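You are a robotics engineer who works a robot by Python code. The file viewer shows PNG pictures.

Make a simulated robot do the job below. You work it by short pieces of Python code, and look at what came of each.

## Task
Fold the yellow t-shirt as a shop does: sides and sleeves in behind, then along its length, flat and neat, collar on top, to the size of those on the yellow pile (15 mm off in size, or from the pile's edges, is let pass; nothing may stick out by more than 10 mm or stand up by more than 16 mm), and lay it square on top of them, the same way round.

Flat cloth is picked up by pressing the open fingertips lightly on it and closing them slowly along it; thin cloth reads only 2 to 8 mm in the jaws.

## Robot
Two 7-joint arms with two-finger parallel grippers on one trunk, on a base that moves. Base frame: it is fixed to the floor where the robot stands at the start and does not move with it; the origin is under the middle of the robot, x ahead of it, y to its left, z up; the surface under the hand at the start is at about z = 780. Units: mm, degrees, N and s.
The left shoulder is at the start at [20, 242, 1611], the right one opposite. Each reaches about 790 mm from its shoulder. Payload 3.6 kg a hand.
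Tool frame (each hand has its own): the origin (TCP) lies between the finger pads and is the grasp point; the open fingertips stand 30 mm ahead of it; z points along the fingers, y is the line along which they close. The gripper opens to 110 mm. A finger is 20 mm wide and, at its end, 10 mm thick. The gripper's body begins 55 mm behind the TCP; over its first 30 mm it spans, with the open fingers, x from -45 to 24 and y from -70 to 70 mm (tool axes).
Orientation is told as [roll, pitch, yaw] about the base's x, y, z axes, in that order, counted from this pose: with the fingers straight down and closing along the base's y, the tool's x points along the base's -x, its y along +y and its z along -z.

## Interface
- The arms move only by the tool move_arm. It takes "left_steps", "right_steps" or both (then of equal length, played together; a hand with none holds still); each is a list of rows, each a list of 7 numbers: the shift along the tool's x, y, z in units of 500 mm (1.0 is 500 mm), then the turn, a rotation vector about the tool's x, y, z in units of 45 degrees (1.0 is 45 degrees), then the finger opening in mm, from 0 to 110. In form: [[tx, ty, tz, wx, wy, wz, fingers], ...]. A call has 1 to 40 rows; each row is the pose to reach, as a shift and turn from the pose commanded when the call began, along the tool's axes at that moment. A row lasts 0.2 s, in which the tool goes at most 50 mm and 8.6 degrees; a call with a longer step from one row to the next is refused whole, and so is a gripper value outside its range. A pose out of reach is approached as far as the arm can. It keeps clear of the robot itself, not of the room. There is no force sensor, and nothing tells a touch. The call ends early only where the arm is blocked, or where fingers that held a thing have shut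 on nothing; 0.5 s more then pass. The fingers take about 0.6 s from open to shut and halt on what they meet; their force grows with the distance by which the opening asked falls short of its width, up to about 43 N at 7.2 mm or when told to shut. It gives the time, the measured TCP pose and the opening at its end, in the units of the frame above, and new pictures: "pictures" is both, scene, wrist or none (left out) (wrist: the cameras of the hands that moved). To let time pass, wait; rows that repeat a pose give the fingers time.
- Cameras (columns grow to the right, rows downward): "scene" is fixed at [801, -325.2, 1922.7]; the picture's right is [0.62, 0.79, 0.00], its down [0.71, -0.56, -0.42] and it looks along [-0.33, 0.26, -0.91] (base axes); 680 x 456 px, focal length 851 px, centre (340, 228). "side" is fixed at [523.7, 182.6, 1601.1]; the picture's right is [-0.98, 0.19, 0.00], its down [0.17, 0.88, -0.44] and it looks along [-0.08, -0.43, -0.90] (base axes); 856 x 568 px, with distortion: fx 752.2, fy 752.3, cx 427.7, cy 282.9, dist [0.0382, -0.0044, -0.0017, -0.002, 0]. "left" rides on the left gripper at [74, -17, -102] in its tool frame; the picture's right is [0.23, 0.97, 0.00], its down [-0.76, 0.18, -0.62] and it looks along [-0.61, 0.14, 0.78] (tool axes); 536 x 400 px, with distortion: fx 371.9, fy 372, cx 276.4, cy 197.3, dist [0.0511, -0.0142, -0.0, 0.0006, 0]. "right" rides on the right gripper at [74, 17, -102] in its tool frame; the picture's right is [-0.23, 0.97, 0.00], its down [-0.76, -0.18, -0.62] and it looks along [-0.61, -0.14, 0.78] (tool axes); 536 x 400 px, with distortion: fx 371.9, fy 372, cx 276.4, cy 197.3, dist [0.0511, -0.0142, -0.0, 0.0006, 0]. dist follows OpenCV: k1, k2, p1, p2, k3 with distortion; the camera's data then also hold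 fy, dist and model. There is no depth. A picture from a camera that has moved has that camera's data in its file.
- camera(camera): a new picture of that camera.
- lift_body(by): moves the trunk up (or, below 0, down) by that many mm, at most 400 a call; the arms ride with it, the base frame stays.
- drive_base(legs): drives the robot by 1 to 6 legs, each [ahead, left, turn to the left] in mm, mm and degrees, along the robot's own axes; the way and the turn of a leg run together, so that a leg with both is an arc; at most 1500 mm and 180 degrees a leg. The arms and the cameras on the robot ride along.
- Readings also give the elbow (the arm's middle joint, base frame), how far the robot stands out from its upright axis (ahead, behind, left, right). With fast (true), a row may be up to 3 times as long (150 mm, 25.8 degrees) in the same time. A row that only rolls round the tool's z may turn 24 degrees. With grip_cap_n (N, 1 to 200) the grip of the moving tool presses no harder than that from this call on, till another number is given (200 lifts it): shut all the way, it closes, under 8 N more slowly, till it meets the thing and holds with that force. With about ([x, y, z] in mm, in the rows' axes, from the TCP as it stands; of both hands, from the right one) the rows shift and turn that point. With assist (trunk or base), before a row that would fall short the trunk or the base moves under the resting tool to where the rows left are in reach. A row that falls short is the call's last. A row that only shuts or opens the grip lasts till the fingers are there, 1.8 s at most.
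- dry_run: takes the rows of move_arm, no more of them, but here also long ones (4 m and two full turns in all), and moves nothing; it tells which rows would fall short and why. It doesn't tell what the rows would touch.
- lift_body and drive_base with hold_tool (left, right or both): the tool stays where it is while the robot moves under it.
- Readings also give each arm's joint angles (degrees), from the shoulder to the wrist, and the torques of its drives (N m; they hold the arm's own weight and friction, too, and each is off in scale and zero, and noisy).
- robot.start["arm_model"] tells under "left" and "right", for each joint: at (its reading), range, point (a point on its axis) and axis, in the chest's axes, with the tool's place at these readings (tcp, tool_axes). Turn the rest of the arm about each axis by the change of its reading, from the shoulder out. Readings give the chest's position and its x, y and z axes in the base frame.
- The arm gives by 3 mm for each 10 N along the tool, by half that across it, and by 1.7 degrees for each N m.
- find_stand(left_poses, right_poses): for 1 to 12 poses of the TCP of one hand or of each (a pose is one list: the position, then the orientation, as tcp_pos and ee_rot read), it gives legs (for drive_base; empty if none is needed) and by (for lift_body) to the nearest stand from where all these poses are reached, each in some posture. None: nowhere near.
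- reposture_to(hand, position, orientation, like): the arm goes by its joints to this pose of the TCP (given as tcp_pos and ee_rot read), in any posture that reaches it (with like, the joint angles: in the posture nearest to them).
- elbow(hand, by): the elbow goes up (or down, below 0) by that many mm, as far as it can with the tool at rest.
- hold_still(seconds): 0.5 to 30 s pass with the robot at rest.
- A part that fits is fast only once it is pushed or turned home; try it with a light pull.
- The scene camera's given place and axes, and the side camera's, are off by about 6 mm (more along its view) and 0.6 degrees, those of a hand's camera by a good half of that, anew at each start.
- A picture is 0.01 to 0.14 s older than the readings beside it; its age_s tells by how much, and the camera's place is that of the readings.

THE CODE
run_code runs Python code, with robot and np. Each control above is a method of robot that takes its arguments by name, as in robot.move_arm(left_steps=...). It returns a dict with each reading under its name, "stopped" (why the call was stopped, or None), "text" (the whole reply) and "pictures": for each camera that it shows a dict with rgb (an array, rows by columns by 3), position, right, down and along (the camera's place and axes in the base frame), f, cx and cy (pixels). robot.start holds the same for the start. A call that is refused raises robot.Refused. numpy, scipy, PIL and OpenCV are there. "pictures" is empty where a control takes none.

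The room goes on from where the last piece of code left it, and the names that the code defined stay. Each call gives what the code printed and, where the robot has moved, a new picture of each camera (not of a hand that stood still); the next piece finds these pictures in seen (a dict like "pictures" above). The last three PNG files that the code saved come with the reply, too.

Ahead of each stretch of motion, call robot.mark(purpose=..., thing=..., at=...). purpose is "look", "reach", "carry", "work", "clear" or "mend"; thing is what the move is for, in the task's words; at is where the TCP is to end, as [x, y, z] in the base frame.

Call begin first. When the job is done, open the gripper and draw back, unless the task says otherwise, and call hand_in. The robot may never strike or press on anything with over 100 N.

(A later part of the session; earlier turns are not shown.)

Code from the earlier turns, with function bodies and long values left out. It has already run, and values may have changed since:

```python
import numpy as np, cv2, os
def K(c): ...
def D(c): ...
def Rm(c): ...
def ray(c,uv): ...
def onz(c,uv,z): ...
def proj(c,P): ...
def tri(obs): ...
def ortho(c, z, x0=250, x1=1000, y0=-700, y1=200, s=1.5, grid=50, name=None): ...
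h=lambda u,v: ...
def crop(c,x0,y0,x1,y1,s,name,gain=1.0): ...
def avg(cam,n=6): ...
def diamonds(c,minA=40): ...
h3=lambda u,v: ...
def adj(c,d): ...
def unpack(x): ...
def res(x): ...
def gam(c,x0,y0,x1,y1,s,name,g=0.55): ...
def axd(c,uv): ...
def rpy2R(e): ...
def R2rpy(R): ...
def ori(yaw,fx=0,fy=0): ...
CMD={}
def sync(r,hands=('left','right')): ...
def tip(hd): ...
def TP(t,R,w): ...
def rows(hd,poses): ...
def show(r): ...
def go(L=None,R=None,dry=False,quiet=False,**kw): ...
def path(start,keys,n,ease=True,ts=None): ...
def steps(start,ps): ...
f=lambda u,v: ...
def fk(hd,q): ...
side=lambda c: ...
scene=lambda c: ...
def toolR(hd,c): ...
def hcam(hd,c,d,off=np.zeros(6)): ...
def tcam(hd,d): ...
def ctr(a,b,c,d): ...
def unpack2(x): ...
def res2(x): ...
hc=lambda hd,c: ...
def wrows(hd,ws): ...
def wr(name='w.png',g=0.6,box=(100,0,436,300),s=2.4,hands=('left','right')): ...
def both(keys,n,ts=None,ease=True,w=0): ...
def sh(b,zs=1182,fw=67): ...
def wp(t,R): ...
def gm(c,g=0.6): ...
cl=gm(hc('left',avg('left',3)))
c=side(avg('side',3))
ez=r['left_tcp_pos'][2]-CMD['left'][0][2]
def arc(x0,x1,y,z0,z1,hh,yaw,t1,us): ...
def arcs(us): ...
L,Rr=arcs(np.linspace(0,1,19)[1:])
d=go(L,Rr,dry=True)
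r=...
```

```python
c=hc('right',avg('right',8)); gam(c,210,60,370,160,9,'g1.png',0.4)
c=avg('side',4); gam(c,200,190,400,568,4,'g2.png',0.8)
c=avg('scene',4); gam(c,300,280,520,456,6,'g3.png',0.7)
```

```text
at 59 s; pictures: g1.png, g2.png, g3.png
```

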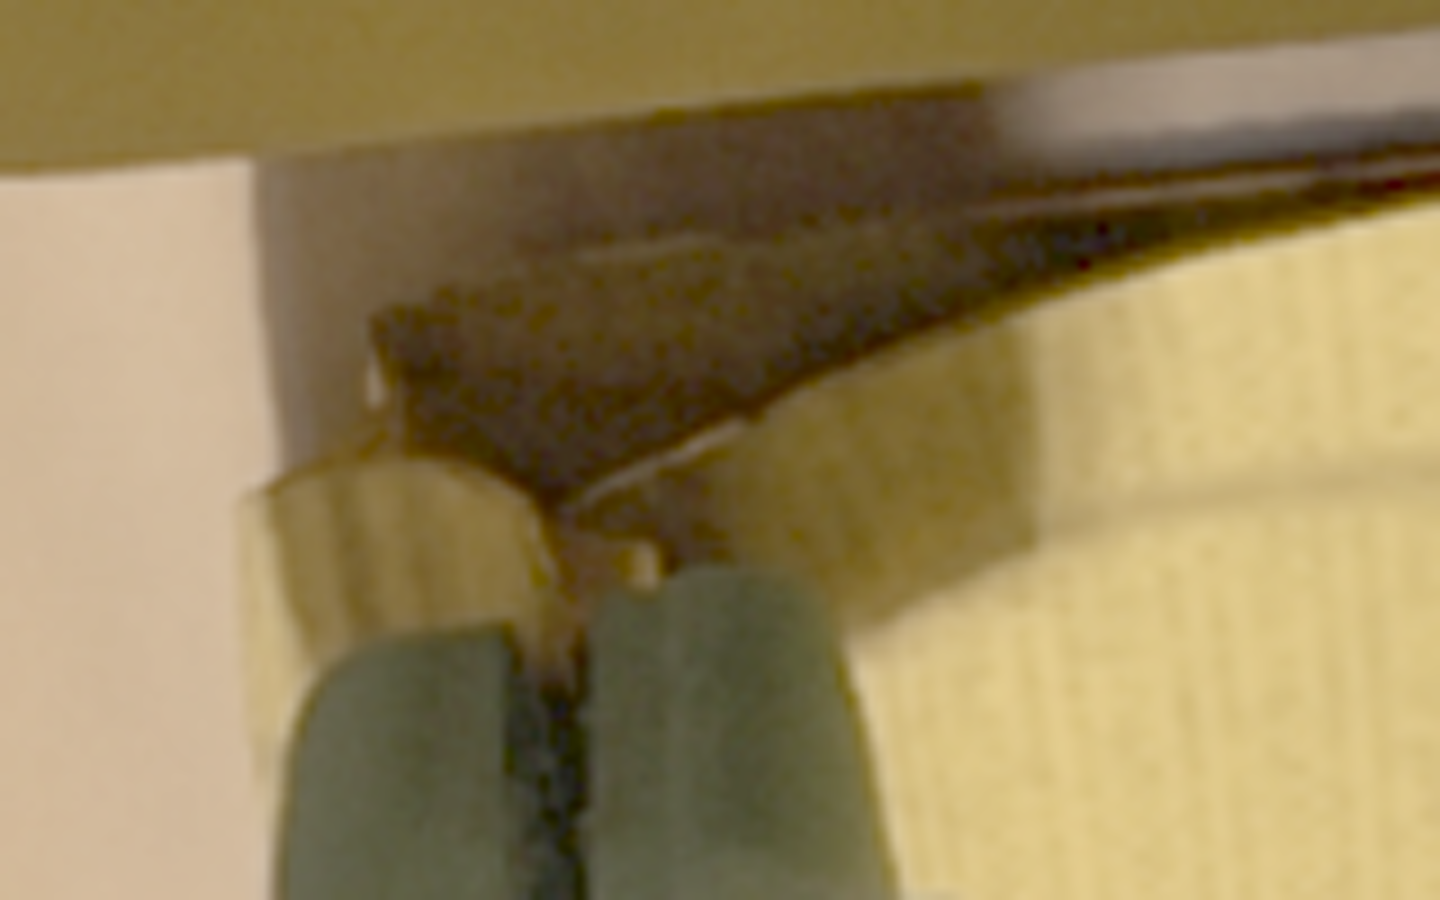

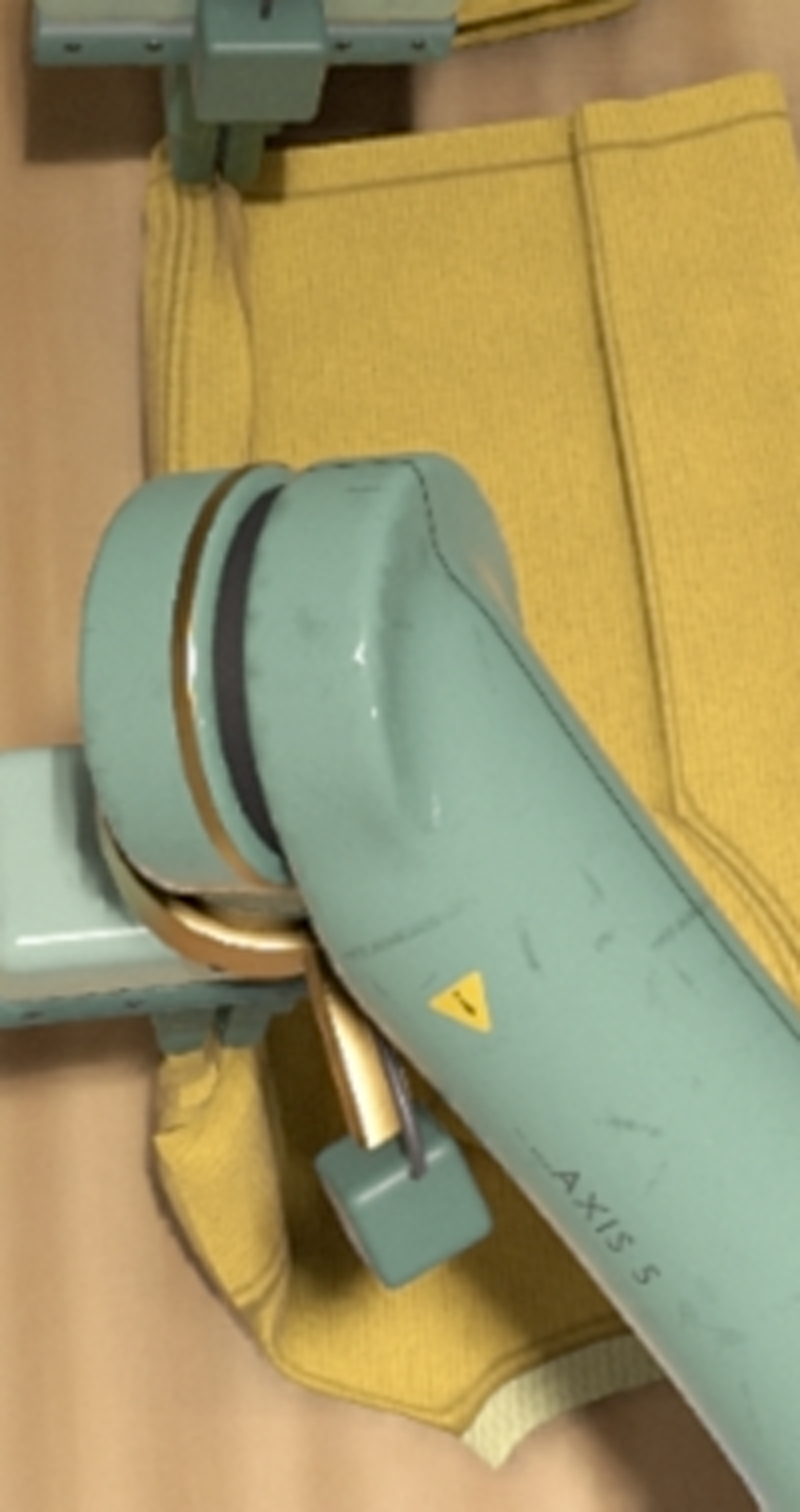

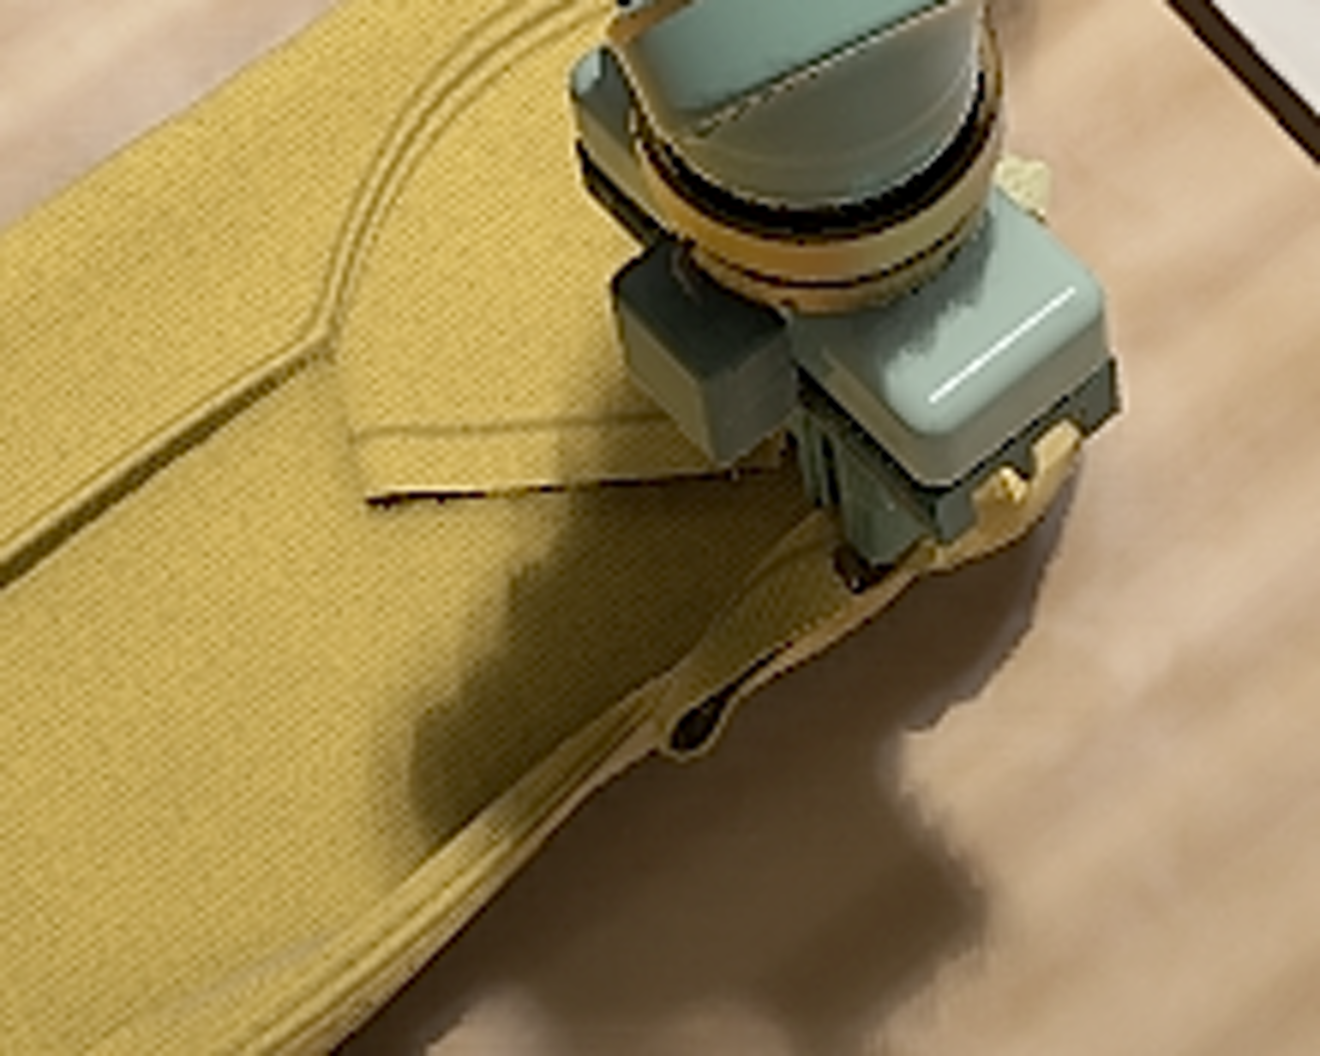

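```python
L2=L[8:]; R2=path(CMD['right'],[TP([618,-303,822],ori(90,26),0),TP([596,-303,814],ori(90,34),0),TP([582,-303,801],ori(90,38),0)],10,ease=False)
d=go(L2,R2,dry=True)
if 'every row' in d['text']:
    r=go(L2,R2); wr(box=(60,0,476,300),s=2,g=0.55)
    c=scene(avg('scene',3)); ortho(c,786,420,720,-360,120,s=3,grid=20,name='o3.png')
    c=side(avg('side',3)); ortho(c,786,420,720,-360,120,s=3,grid=20,name='o2.png')
```

```text
DRY every row is in reach
t 61.9 stopped None base [109.0, -128.2, -9.2] chest [164.3, -138.8, 1184.2] out [500.0, 320.0, 480.0, 460.0]
left tip [549.7 -26.9 799.3] err [-1.1  0.1 -0.6] [ 0.   0.3 -0. ] w 2.5 elbow [334.0, 248.1, 930.9] 
   q [24.3, 36.7, -57.2, 129.5, 34.2, -113.4, 18.8] tau [6.7, 3.2, 4.12, 5.26, -0.45, -0.25, -0.09]
right tip [ 580.9 -302.4  801.1] err [-0.9  0.4  0.2] [0.1 0.3 0.4] w 2.0 elbow [313.0, -561.1, 988.0] 
   q [52.6, 34.0, -78.2, 114.8, 41.8, -91.8, 7.8] tau [12.15, -0.25, 6.25, 3.85, -0.39, -0.23, 0.03]
at 62 s; pictures: scene, right, left, side, w.png, o3.png, o2.png
```

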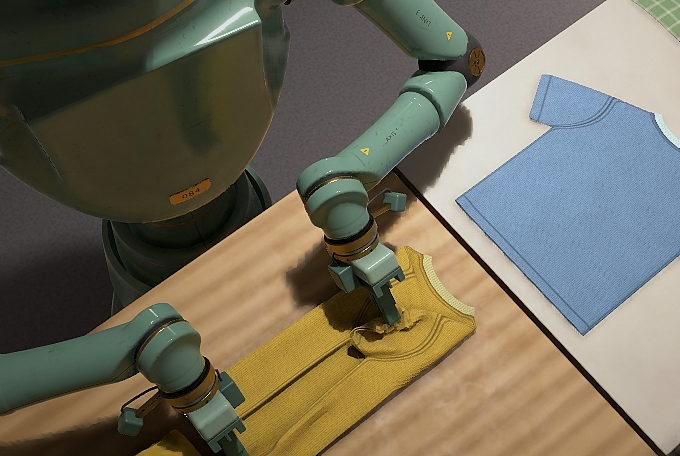

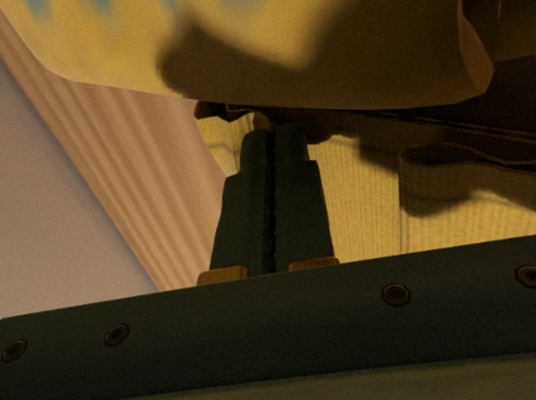

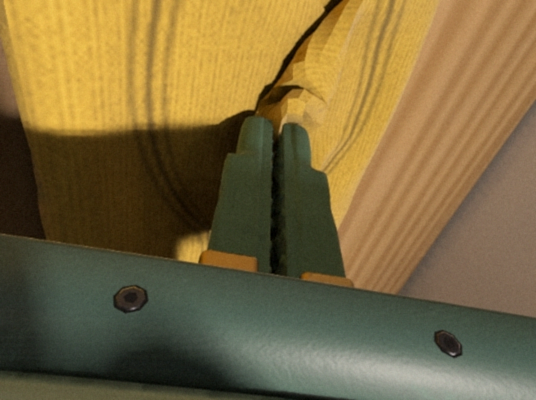

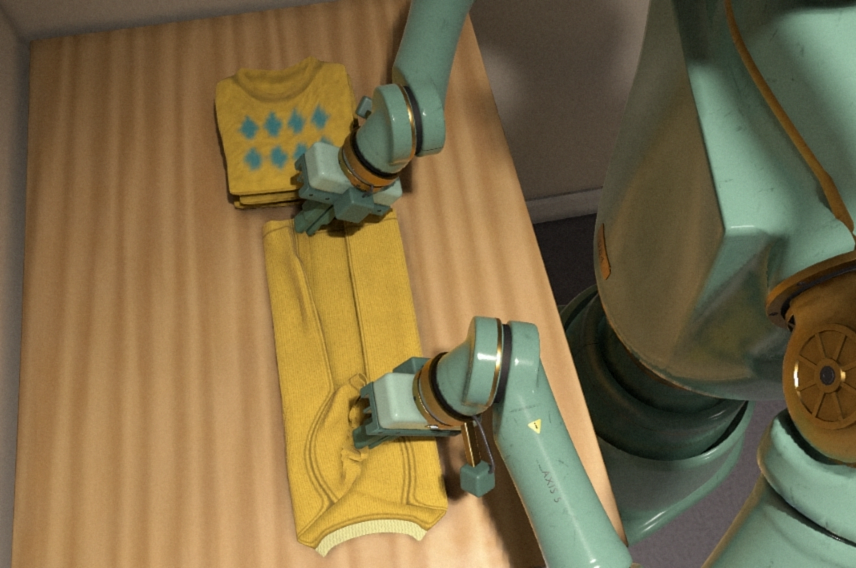

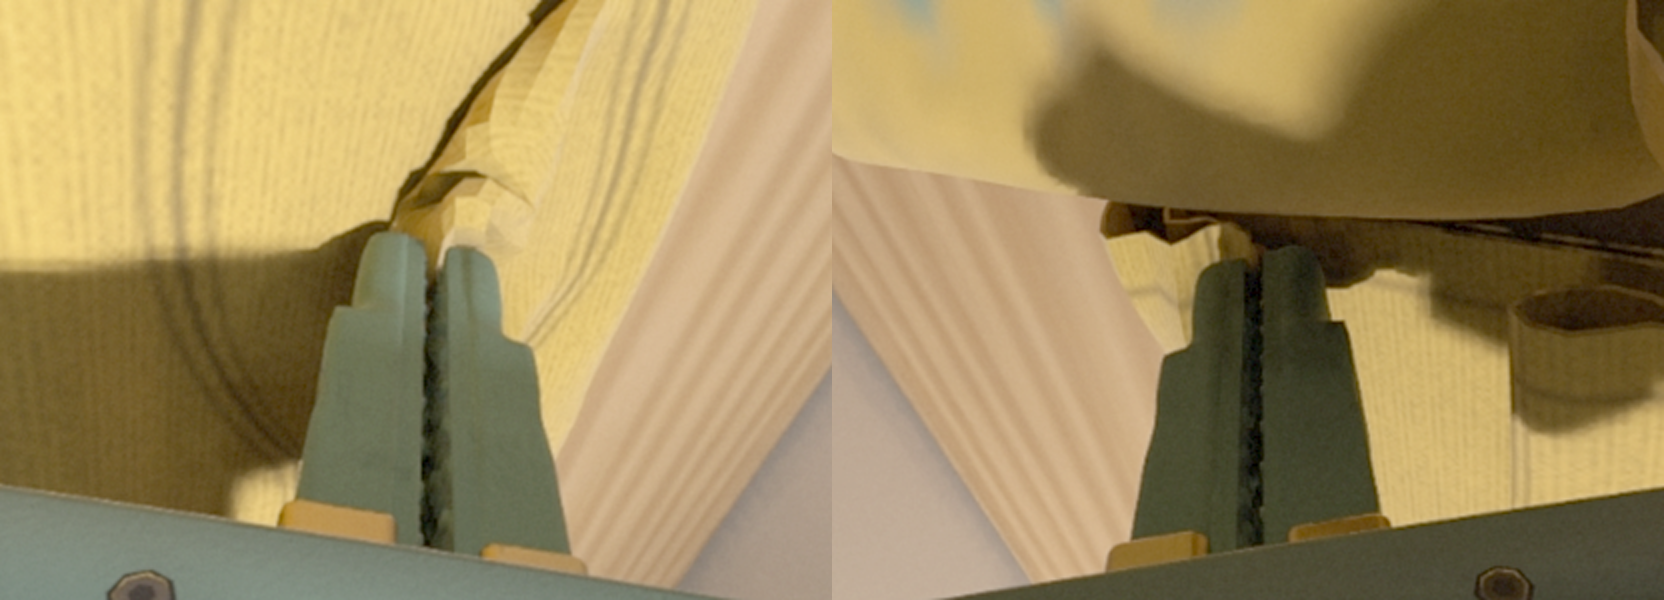

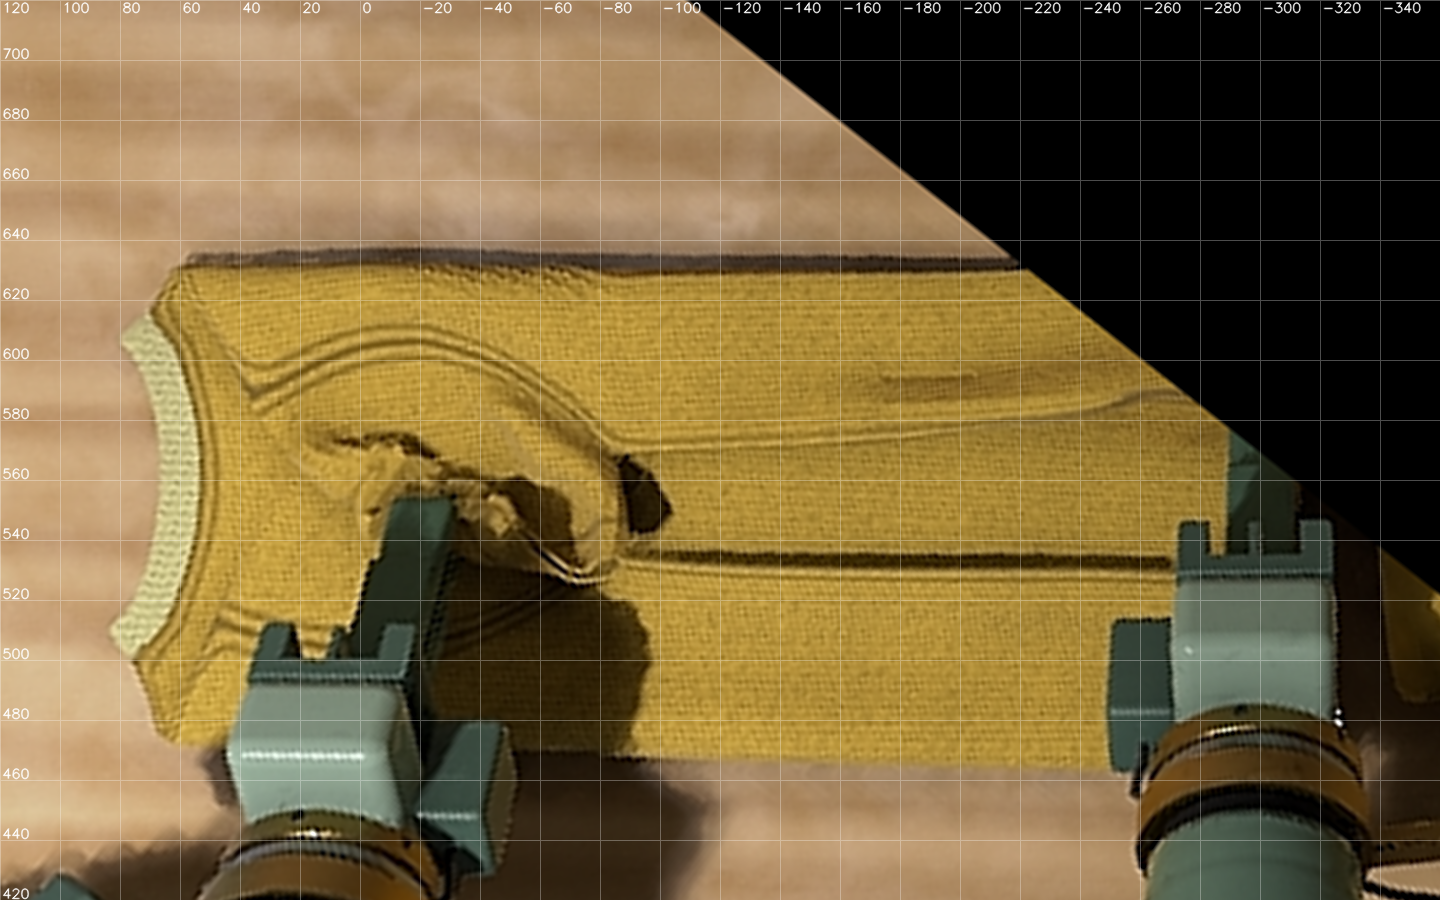

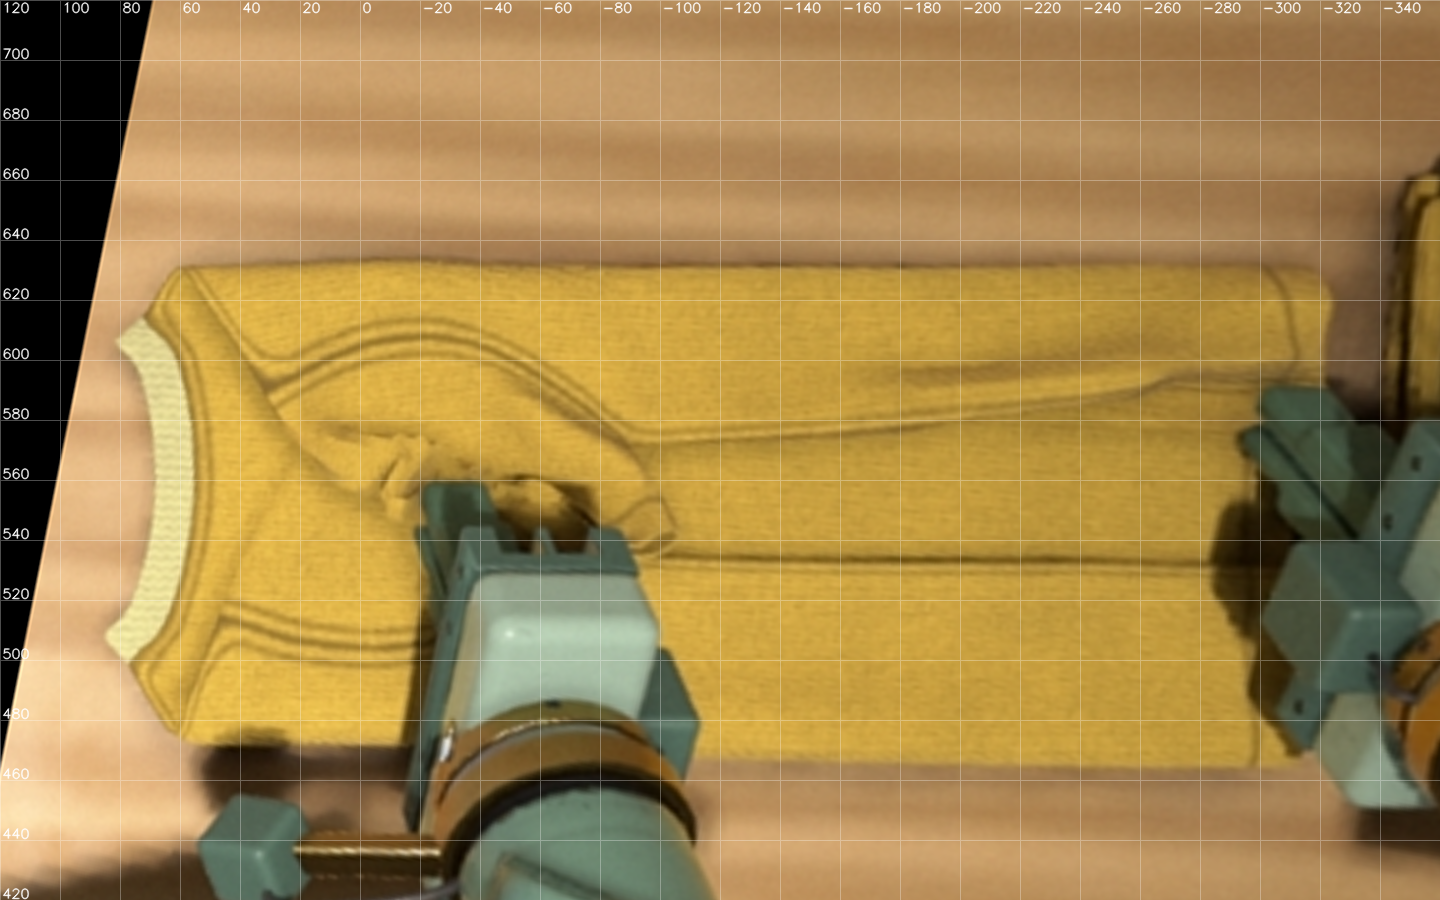

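```python
robot.mark(purpose='clear',thing='yellow t-shirt, second fold',at=[505,-10,885])
def rel(hd,yaw,ks):
    t0=tip(hd); return [TP(t0+np.array(d),ori(yaw,t),w) for d,t,w in ks]
L=rel('left',-90,[((0,0,1),38,9),((0,0,2),38,18),((-7,0,9),37,20),((-16,0,18),35,20),((-25,5,36),30,22),((-30,15,60),24,26)])
Rr=rel('right',90,[((0,0,1),38,9),((0,0,2),38,18),((-7,0,9),37,20),((-18,0,20),35,20),((-34,0,40),30,22),((-50,0,64),24,26)])
d=go(L,Rr,dry=True)
if 'every row' in d['text']:
    r=go(L,Rr); wr(box=(60,0,476,300),s=2,g=0.55)
    c=scene(avg('scene',3)); ortho(c,786,420,720,-360,120,s=3,grid=20,name='o3.png')
    c=side(avg('side',3)); ortho(c,786,420,720,-360,120,s=3,grid=20,name='o2.png')
```

```text
DRY every row is in reach
t 63.7 stopped None base [109.0, -128.2, -9.2] chest [164.1, -138.9, 1185.2] out [460.0, 320.0, 460.0, 460.0]
left tip [520.1 -12.5 859.5] err [-0.8 -0.5 -0.5] [0.1 0.2 0. ] w 26.0 elbow [341.1, 224.8, 922.0] 
   q [24.4, 31.2, -40.6, 139.0, 78.9, -150.7, 33.8] tau [7.34, 1.66, 3.25, 3.62, -0.24, -0.24, -0.05]
right tip [ 531.8 -303.3  865.1] err [ 0.  -0.3  0.2] [-0.1  0.5  0.3] w 26.0 elbow [338.1, -568.8, 1023.1] 
   q [60.9, 34.8, -73.1, 124.9, 77.2, -115.6, 18.4] tau [13.6, -0.21, 6.37, 2.85, -0.18, -0.35, 0.02]
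at 64 s; pictures: scene, right, left, side, w.png, o3.png, o2.png
```

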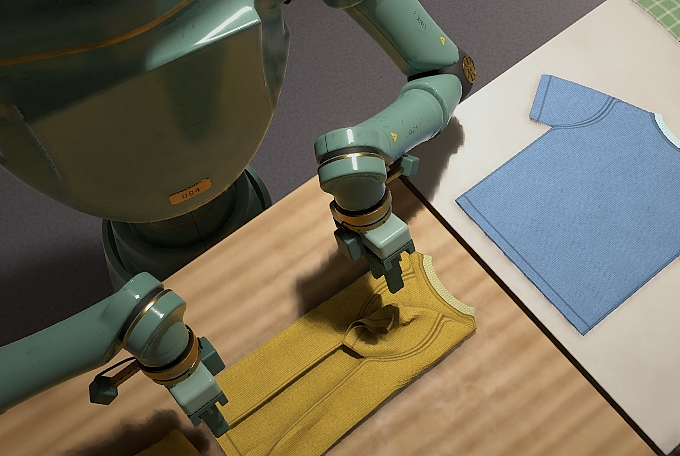

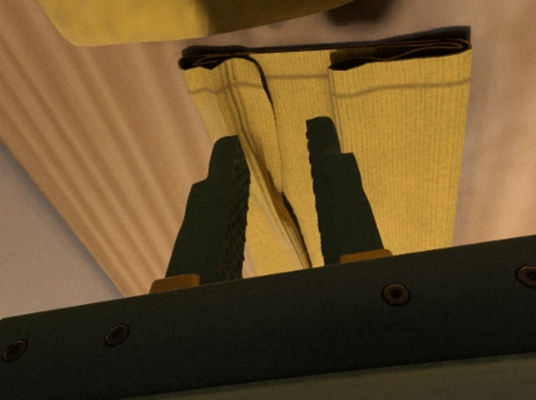

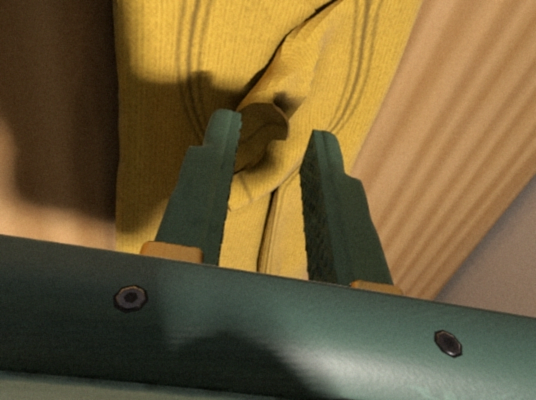

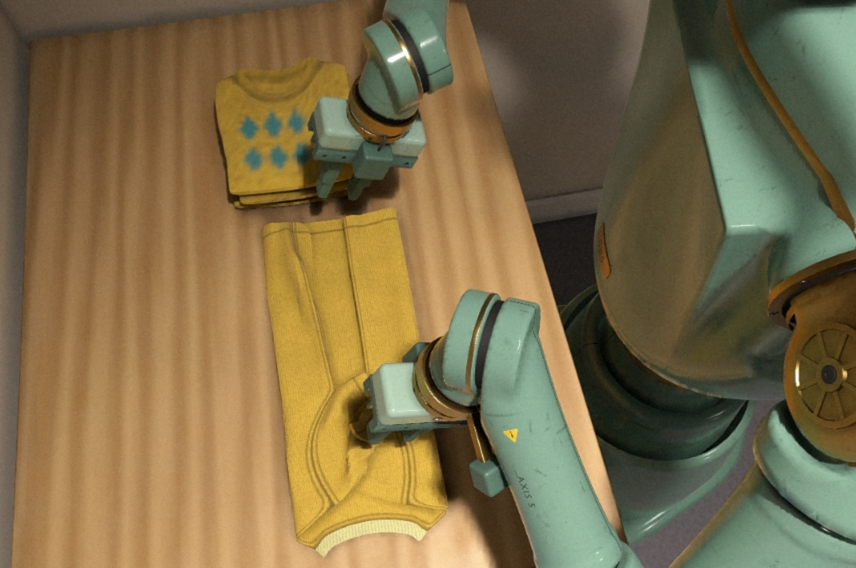

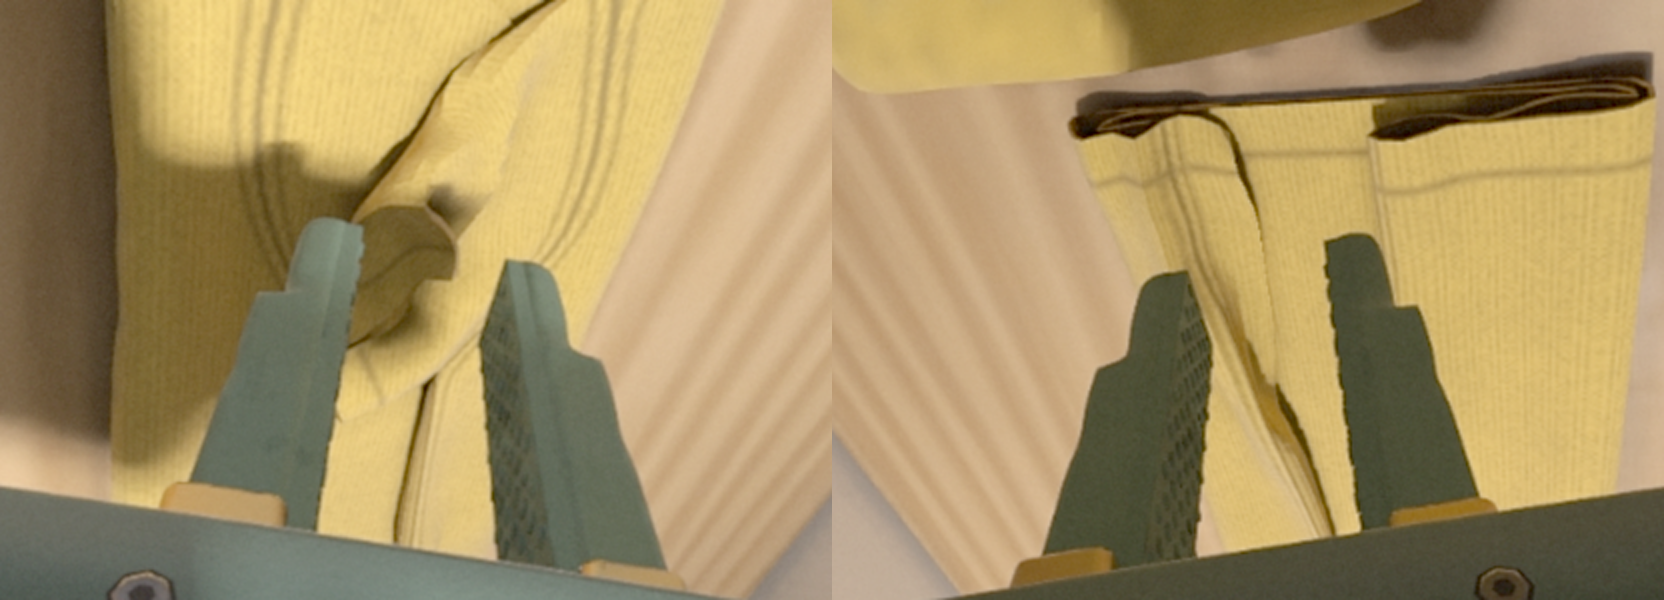

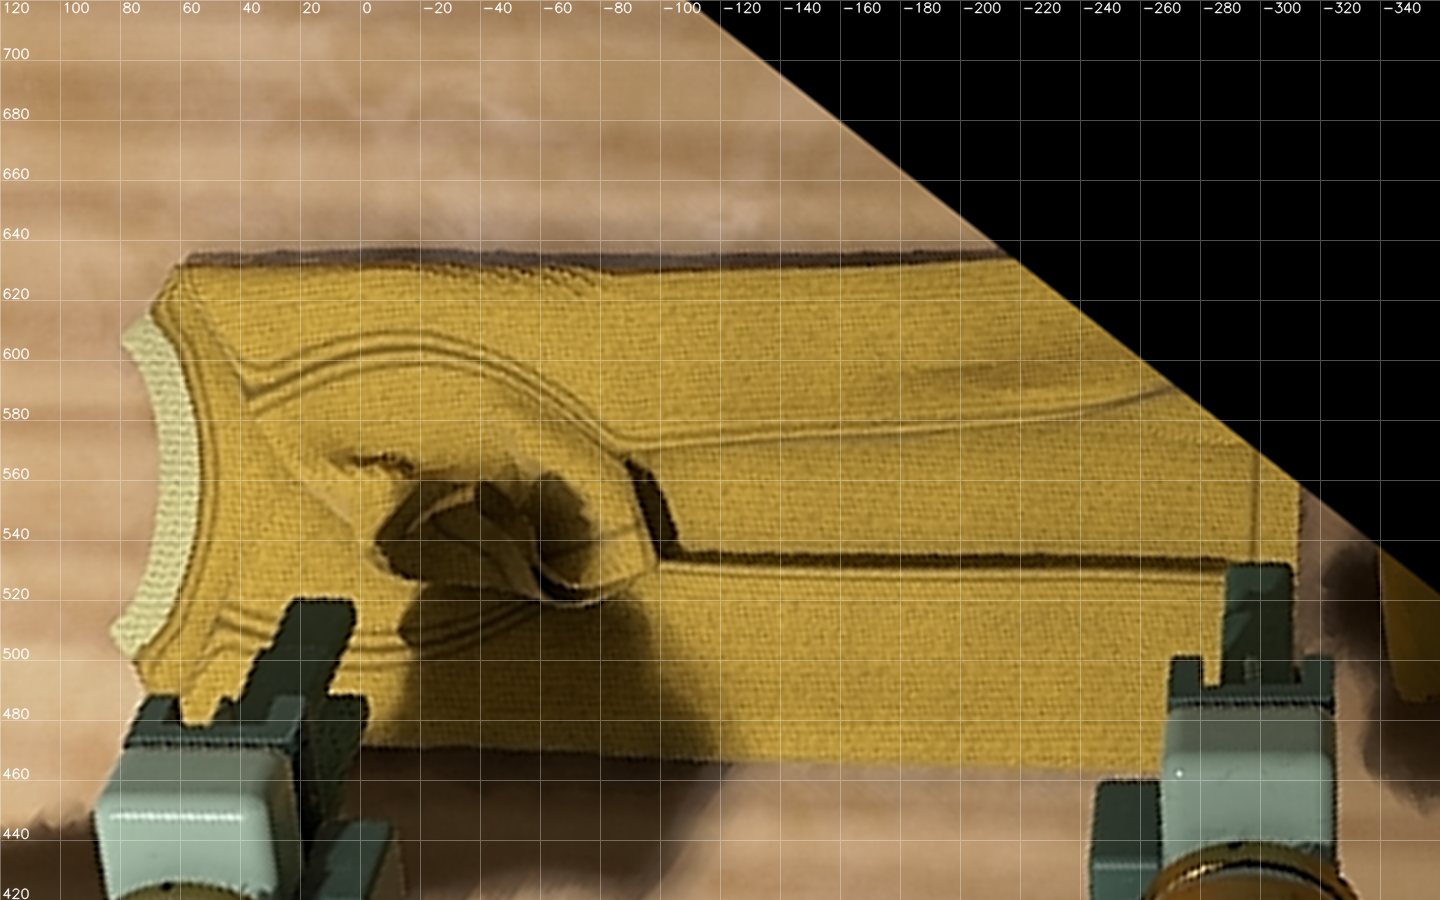

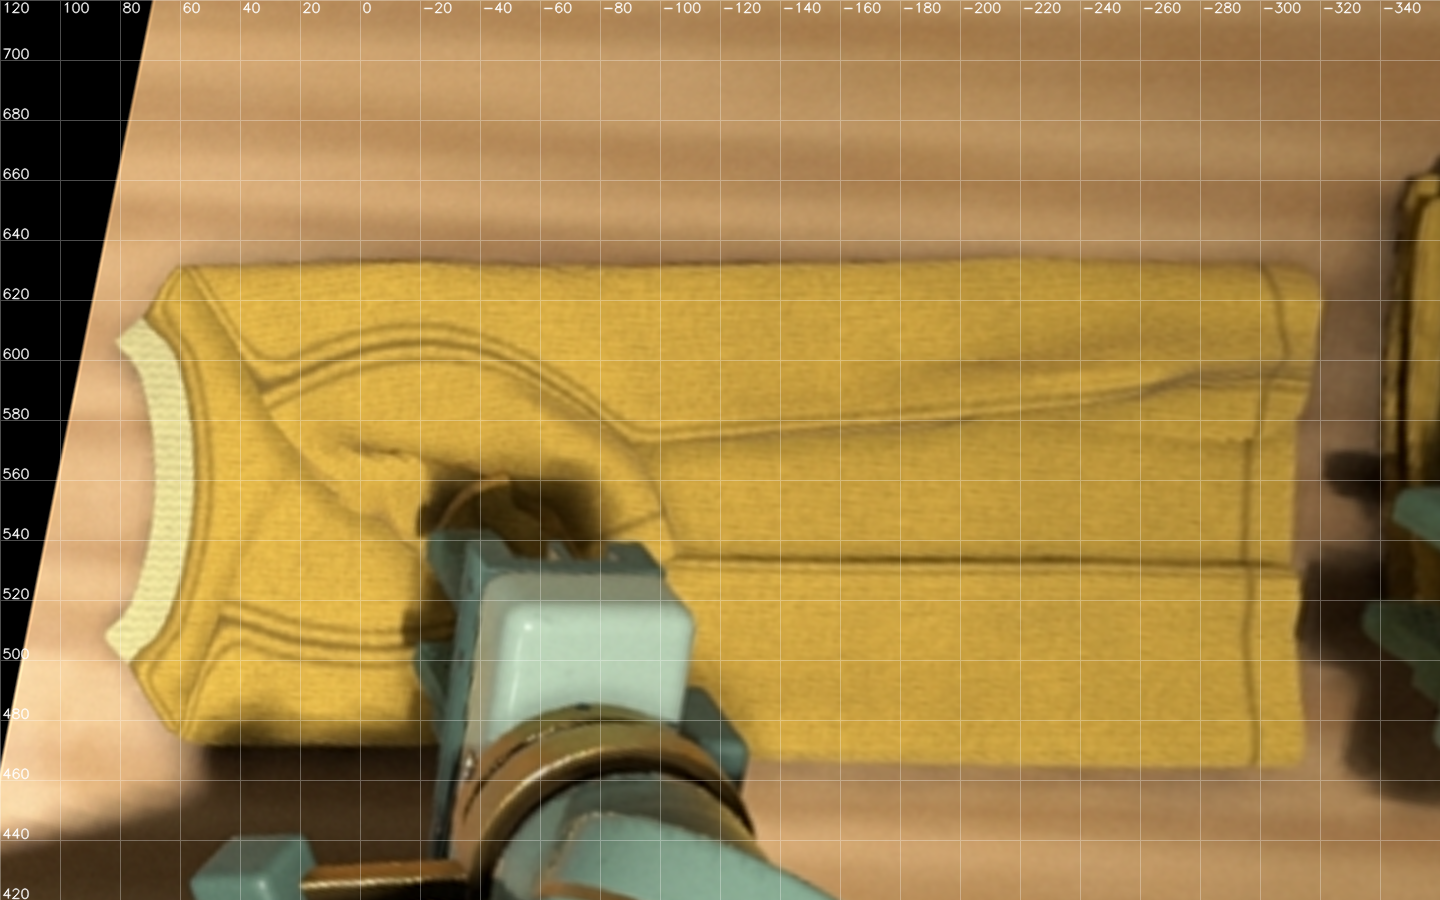

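```python
B={'left':hc('left',avg('left',6)),'scene':scene(avg('scene',6)),'side':side(avg('side',6))}
gam(B['left'],180,0,400,240,5,'g1.png',0.7); gam(B['scene'],330,280,450,380,11,'g2.png',0.6); gam(B['side'],295,360,405,510,8,'g3.png',0.7)
```

```text
at 64 s; pictures: g1.png, g2.png, g3.png
```

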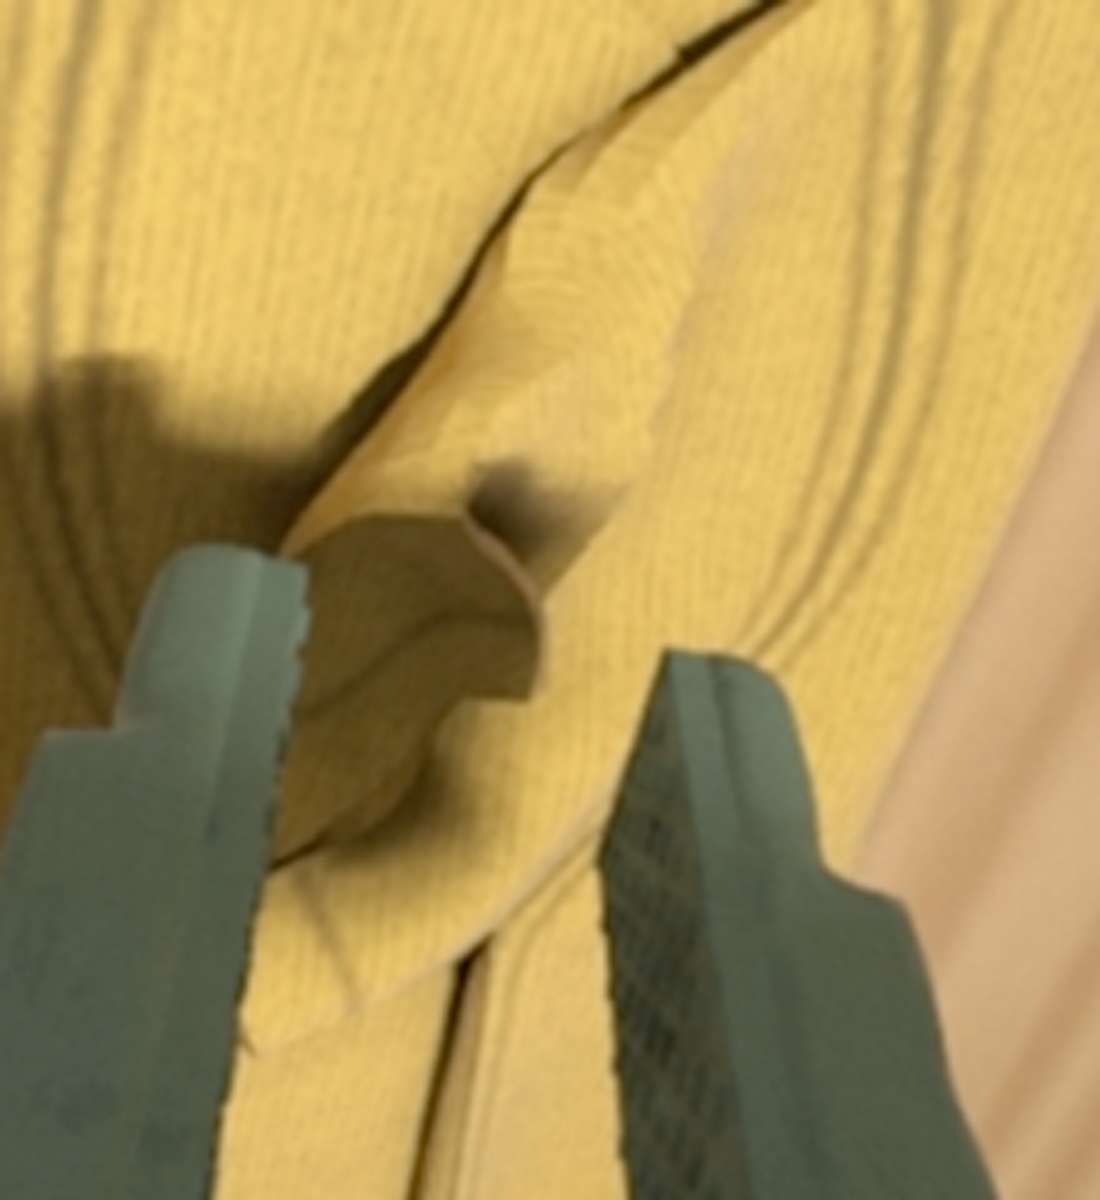

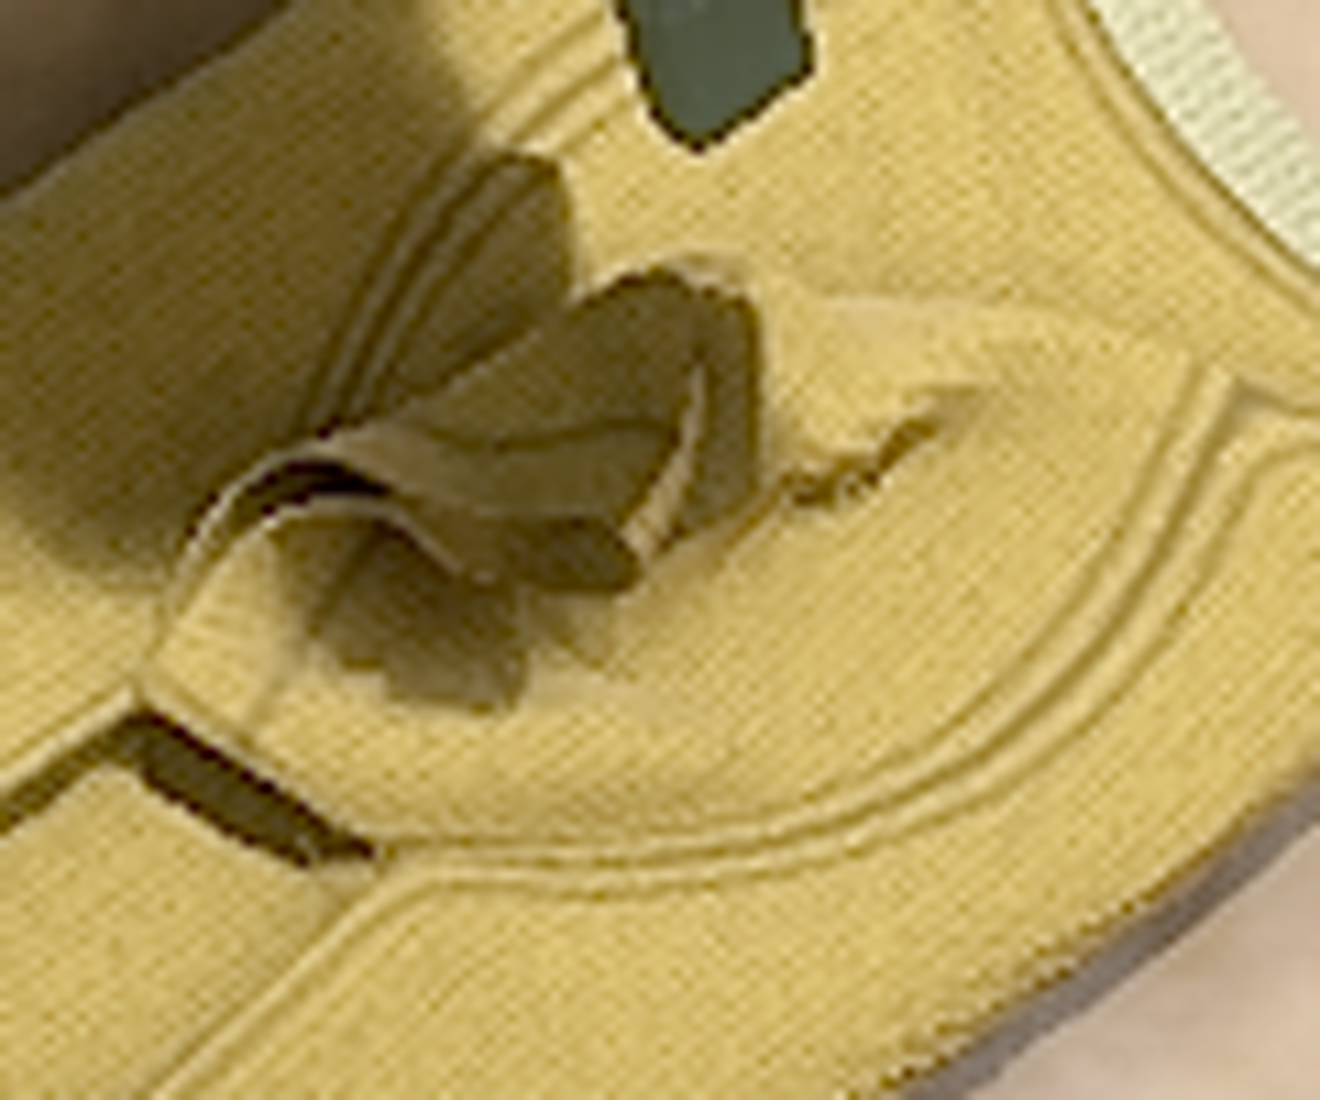

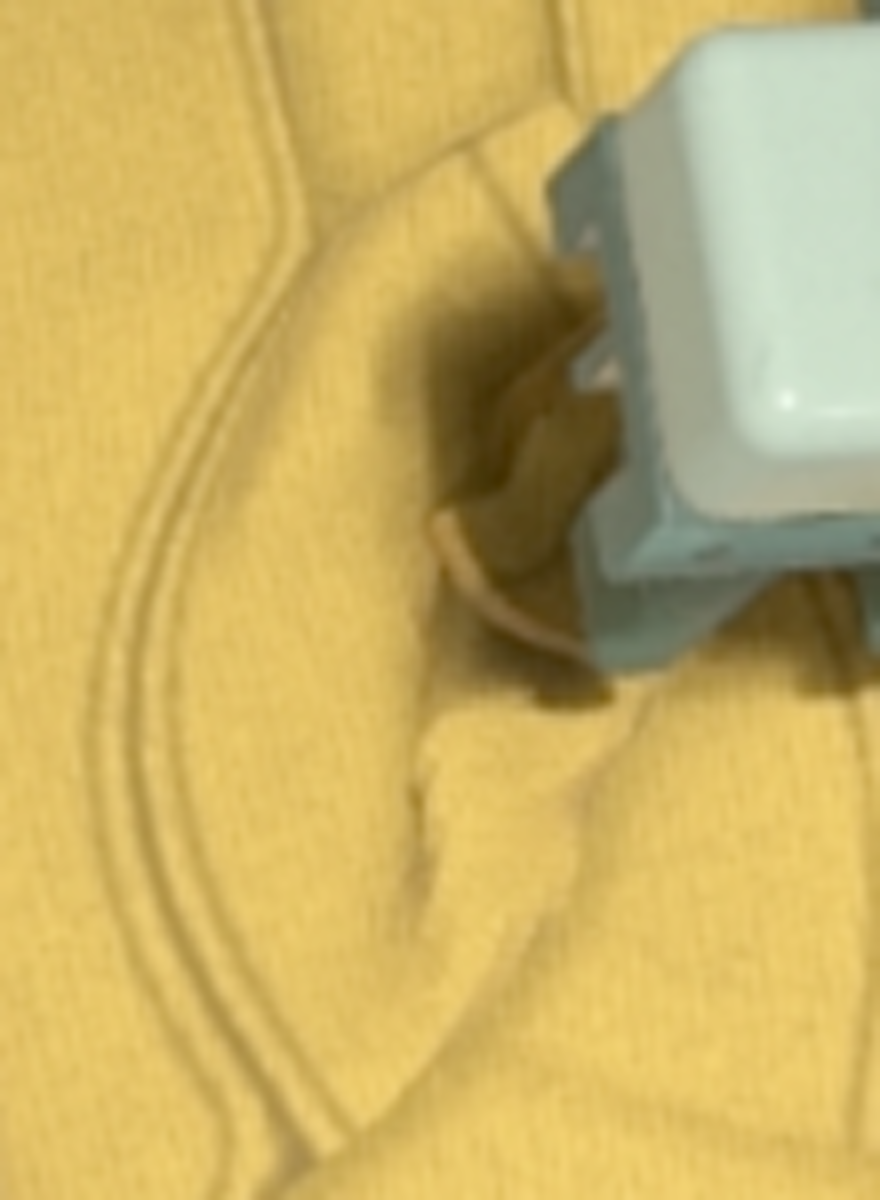

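```python
gl=lambda u,v:(180+u/5-.4,v/5-.4); gs=lambda u,v:(330+u/11-.45,280+v/11-.45); gd=lambda u,v:(295+u/8-.44,360+v/8-.44)
print('tip',tri([(B['left'],gl(532,700)),(B['scene'],gs(640,575)),(B['side'],gd(435,515))]))
print('top of curl',tri([(B['left'],gl(465,515)),(B['scene'],gs(700,370))]))
print('top of curl',tri([(B['left'],gl(370,517)),(B['scene'],gs(680,280))]))
print('cuff low',tri([(B['left'],gl(250,1055)),(B['scene'],gs(140,675)),(B['side'],gd(560,100))]))
print('seam low',tri([(B['left'],gl(362,1000)),(B['scene'],gs(245,735)),(B['side'],gd(468,148))]))
print('cuff notch',tri([(B['left'],gl(462,700)),(B['scene'],gs(590,520)),(B['side'],gd(510,480))]))
print('sh seam',tri([(B['scene'],gs(1235,375)),(B['side'],gd(315,1160))]))
```

```text
tip (array([561.4386399 , -44.74121051, 805.06757342]), [1.6, 1.9, 1.5])
top of curl (array([546.83999833, -22.06327561, 806.20226971]), [0.9, 0.9])
top of curl (array([535.53943072, -18.96286836, 810.55549321]), [3.0, 3.0])
cuff low (array([ 534.79553673, -100.14452363,  803.32961014]), [0.6, 0.9, 1.1])
seam low (array([548.92952271, -94.70586452, 802.43218882]), [1.4, 0.9, 0.6])
cuff notch (array([551.73616104, -45.64393992, 805.60789113]), [0.3, 2.5, 2.3])
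sh seam (array([587.90135461,  34.48333351, 795.85543747]), [0.2, 0.2])
at 64 s; pictures: none, as the robot has not moved
```

```python
robot.mark(purpose='mend',thing='yellow t-shirt: smooth the curled sleeve end flat',at=[484,-28,826])
a=path(CMD['left'],[TP([572,-42,838],ori(-96,8),8),TP([585,-48,812],ori(-100,2),0),TP([583,-48,799],ori(-100,2),0)],7,ts=[0,3.5,5.5,7])
b=path(a[-1],[TP([535,-39,799],ori(-100,4),0),TP([505,-32,796],ori(-100,8),0),TP([484,-28,796],ori(-100,12),0)],10,ease=False)
c=path(b[-1],[TP([476,-24,812],ori(-100,14),0),TP([485,-20,845],ori(-100,18),0)],3,ease=False)
print(steps(CMD['left'],a+b+c)); d=go(L=a+b+c,dry=True)
if 'every row' in d['text']:
    r=go(L=a+b[:5]); wr(hands=('left',),box=(100,0,436,280),s=3,g=.7)
    cc=scene(avg('scene',3)); ortho(cc,792,440,680,-160,100,s=4,grid=20,name='o3.png')
```

```text
(np.float64(22.2), np.float64(5.6))
DRY every row is in reach
t 66.5 stopped None base [109.0, -128.2, -9.2] chest [164.3, -138.7, 1184.9] out [470.0, 320.0, 450.0, 460.0]
left tip [532.  -38.5 797.9] err [-1.1  0.1 -1.1] [0.  0.3 0.2] w 0.0 elbow [388.1, 210.0, 942.2] 
   q [35.9, 30.1, -47.4, 117.0, 91.5, -138.1, 18.2] tau [9.72, 1.76, 4.64, 3.9, 0.09, -0.04, -0.13]
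right tip [ 532.  -303.1  865.1] err [ 0.2 -0.1  0.2] [-0.1  0.5  0.3] w 26.0 elbow [338.1, -568.8, 1023.1] 
   q [61.0, 34.8, -73.1, 125.0, 77.3, -115.6, 18.4] tau [12.91, 0.64, 6.33, 3.13, -0.27, -0.37, 0.07]
at 67 s; pictures: scene, left, side, w.png, o3.png
```

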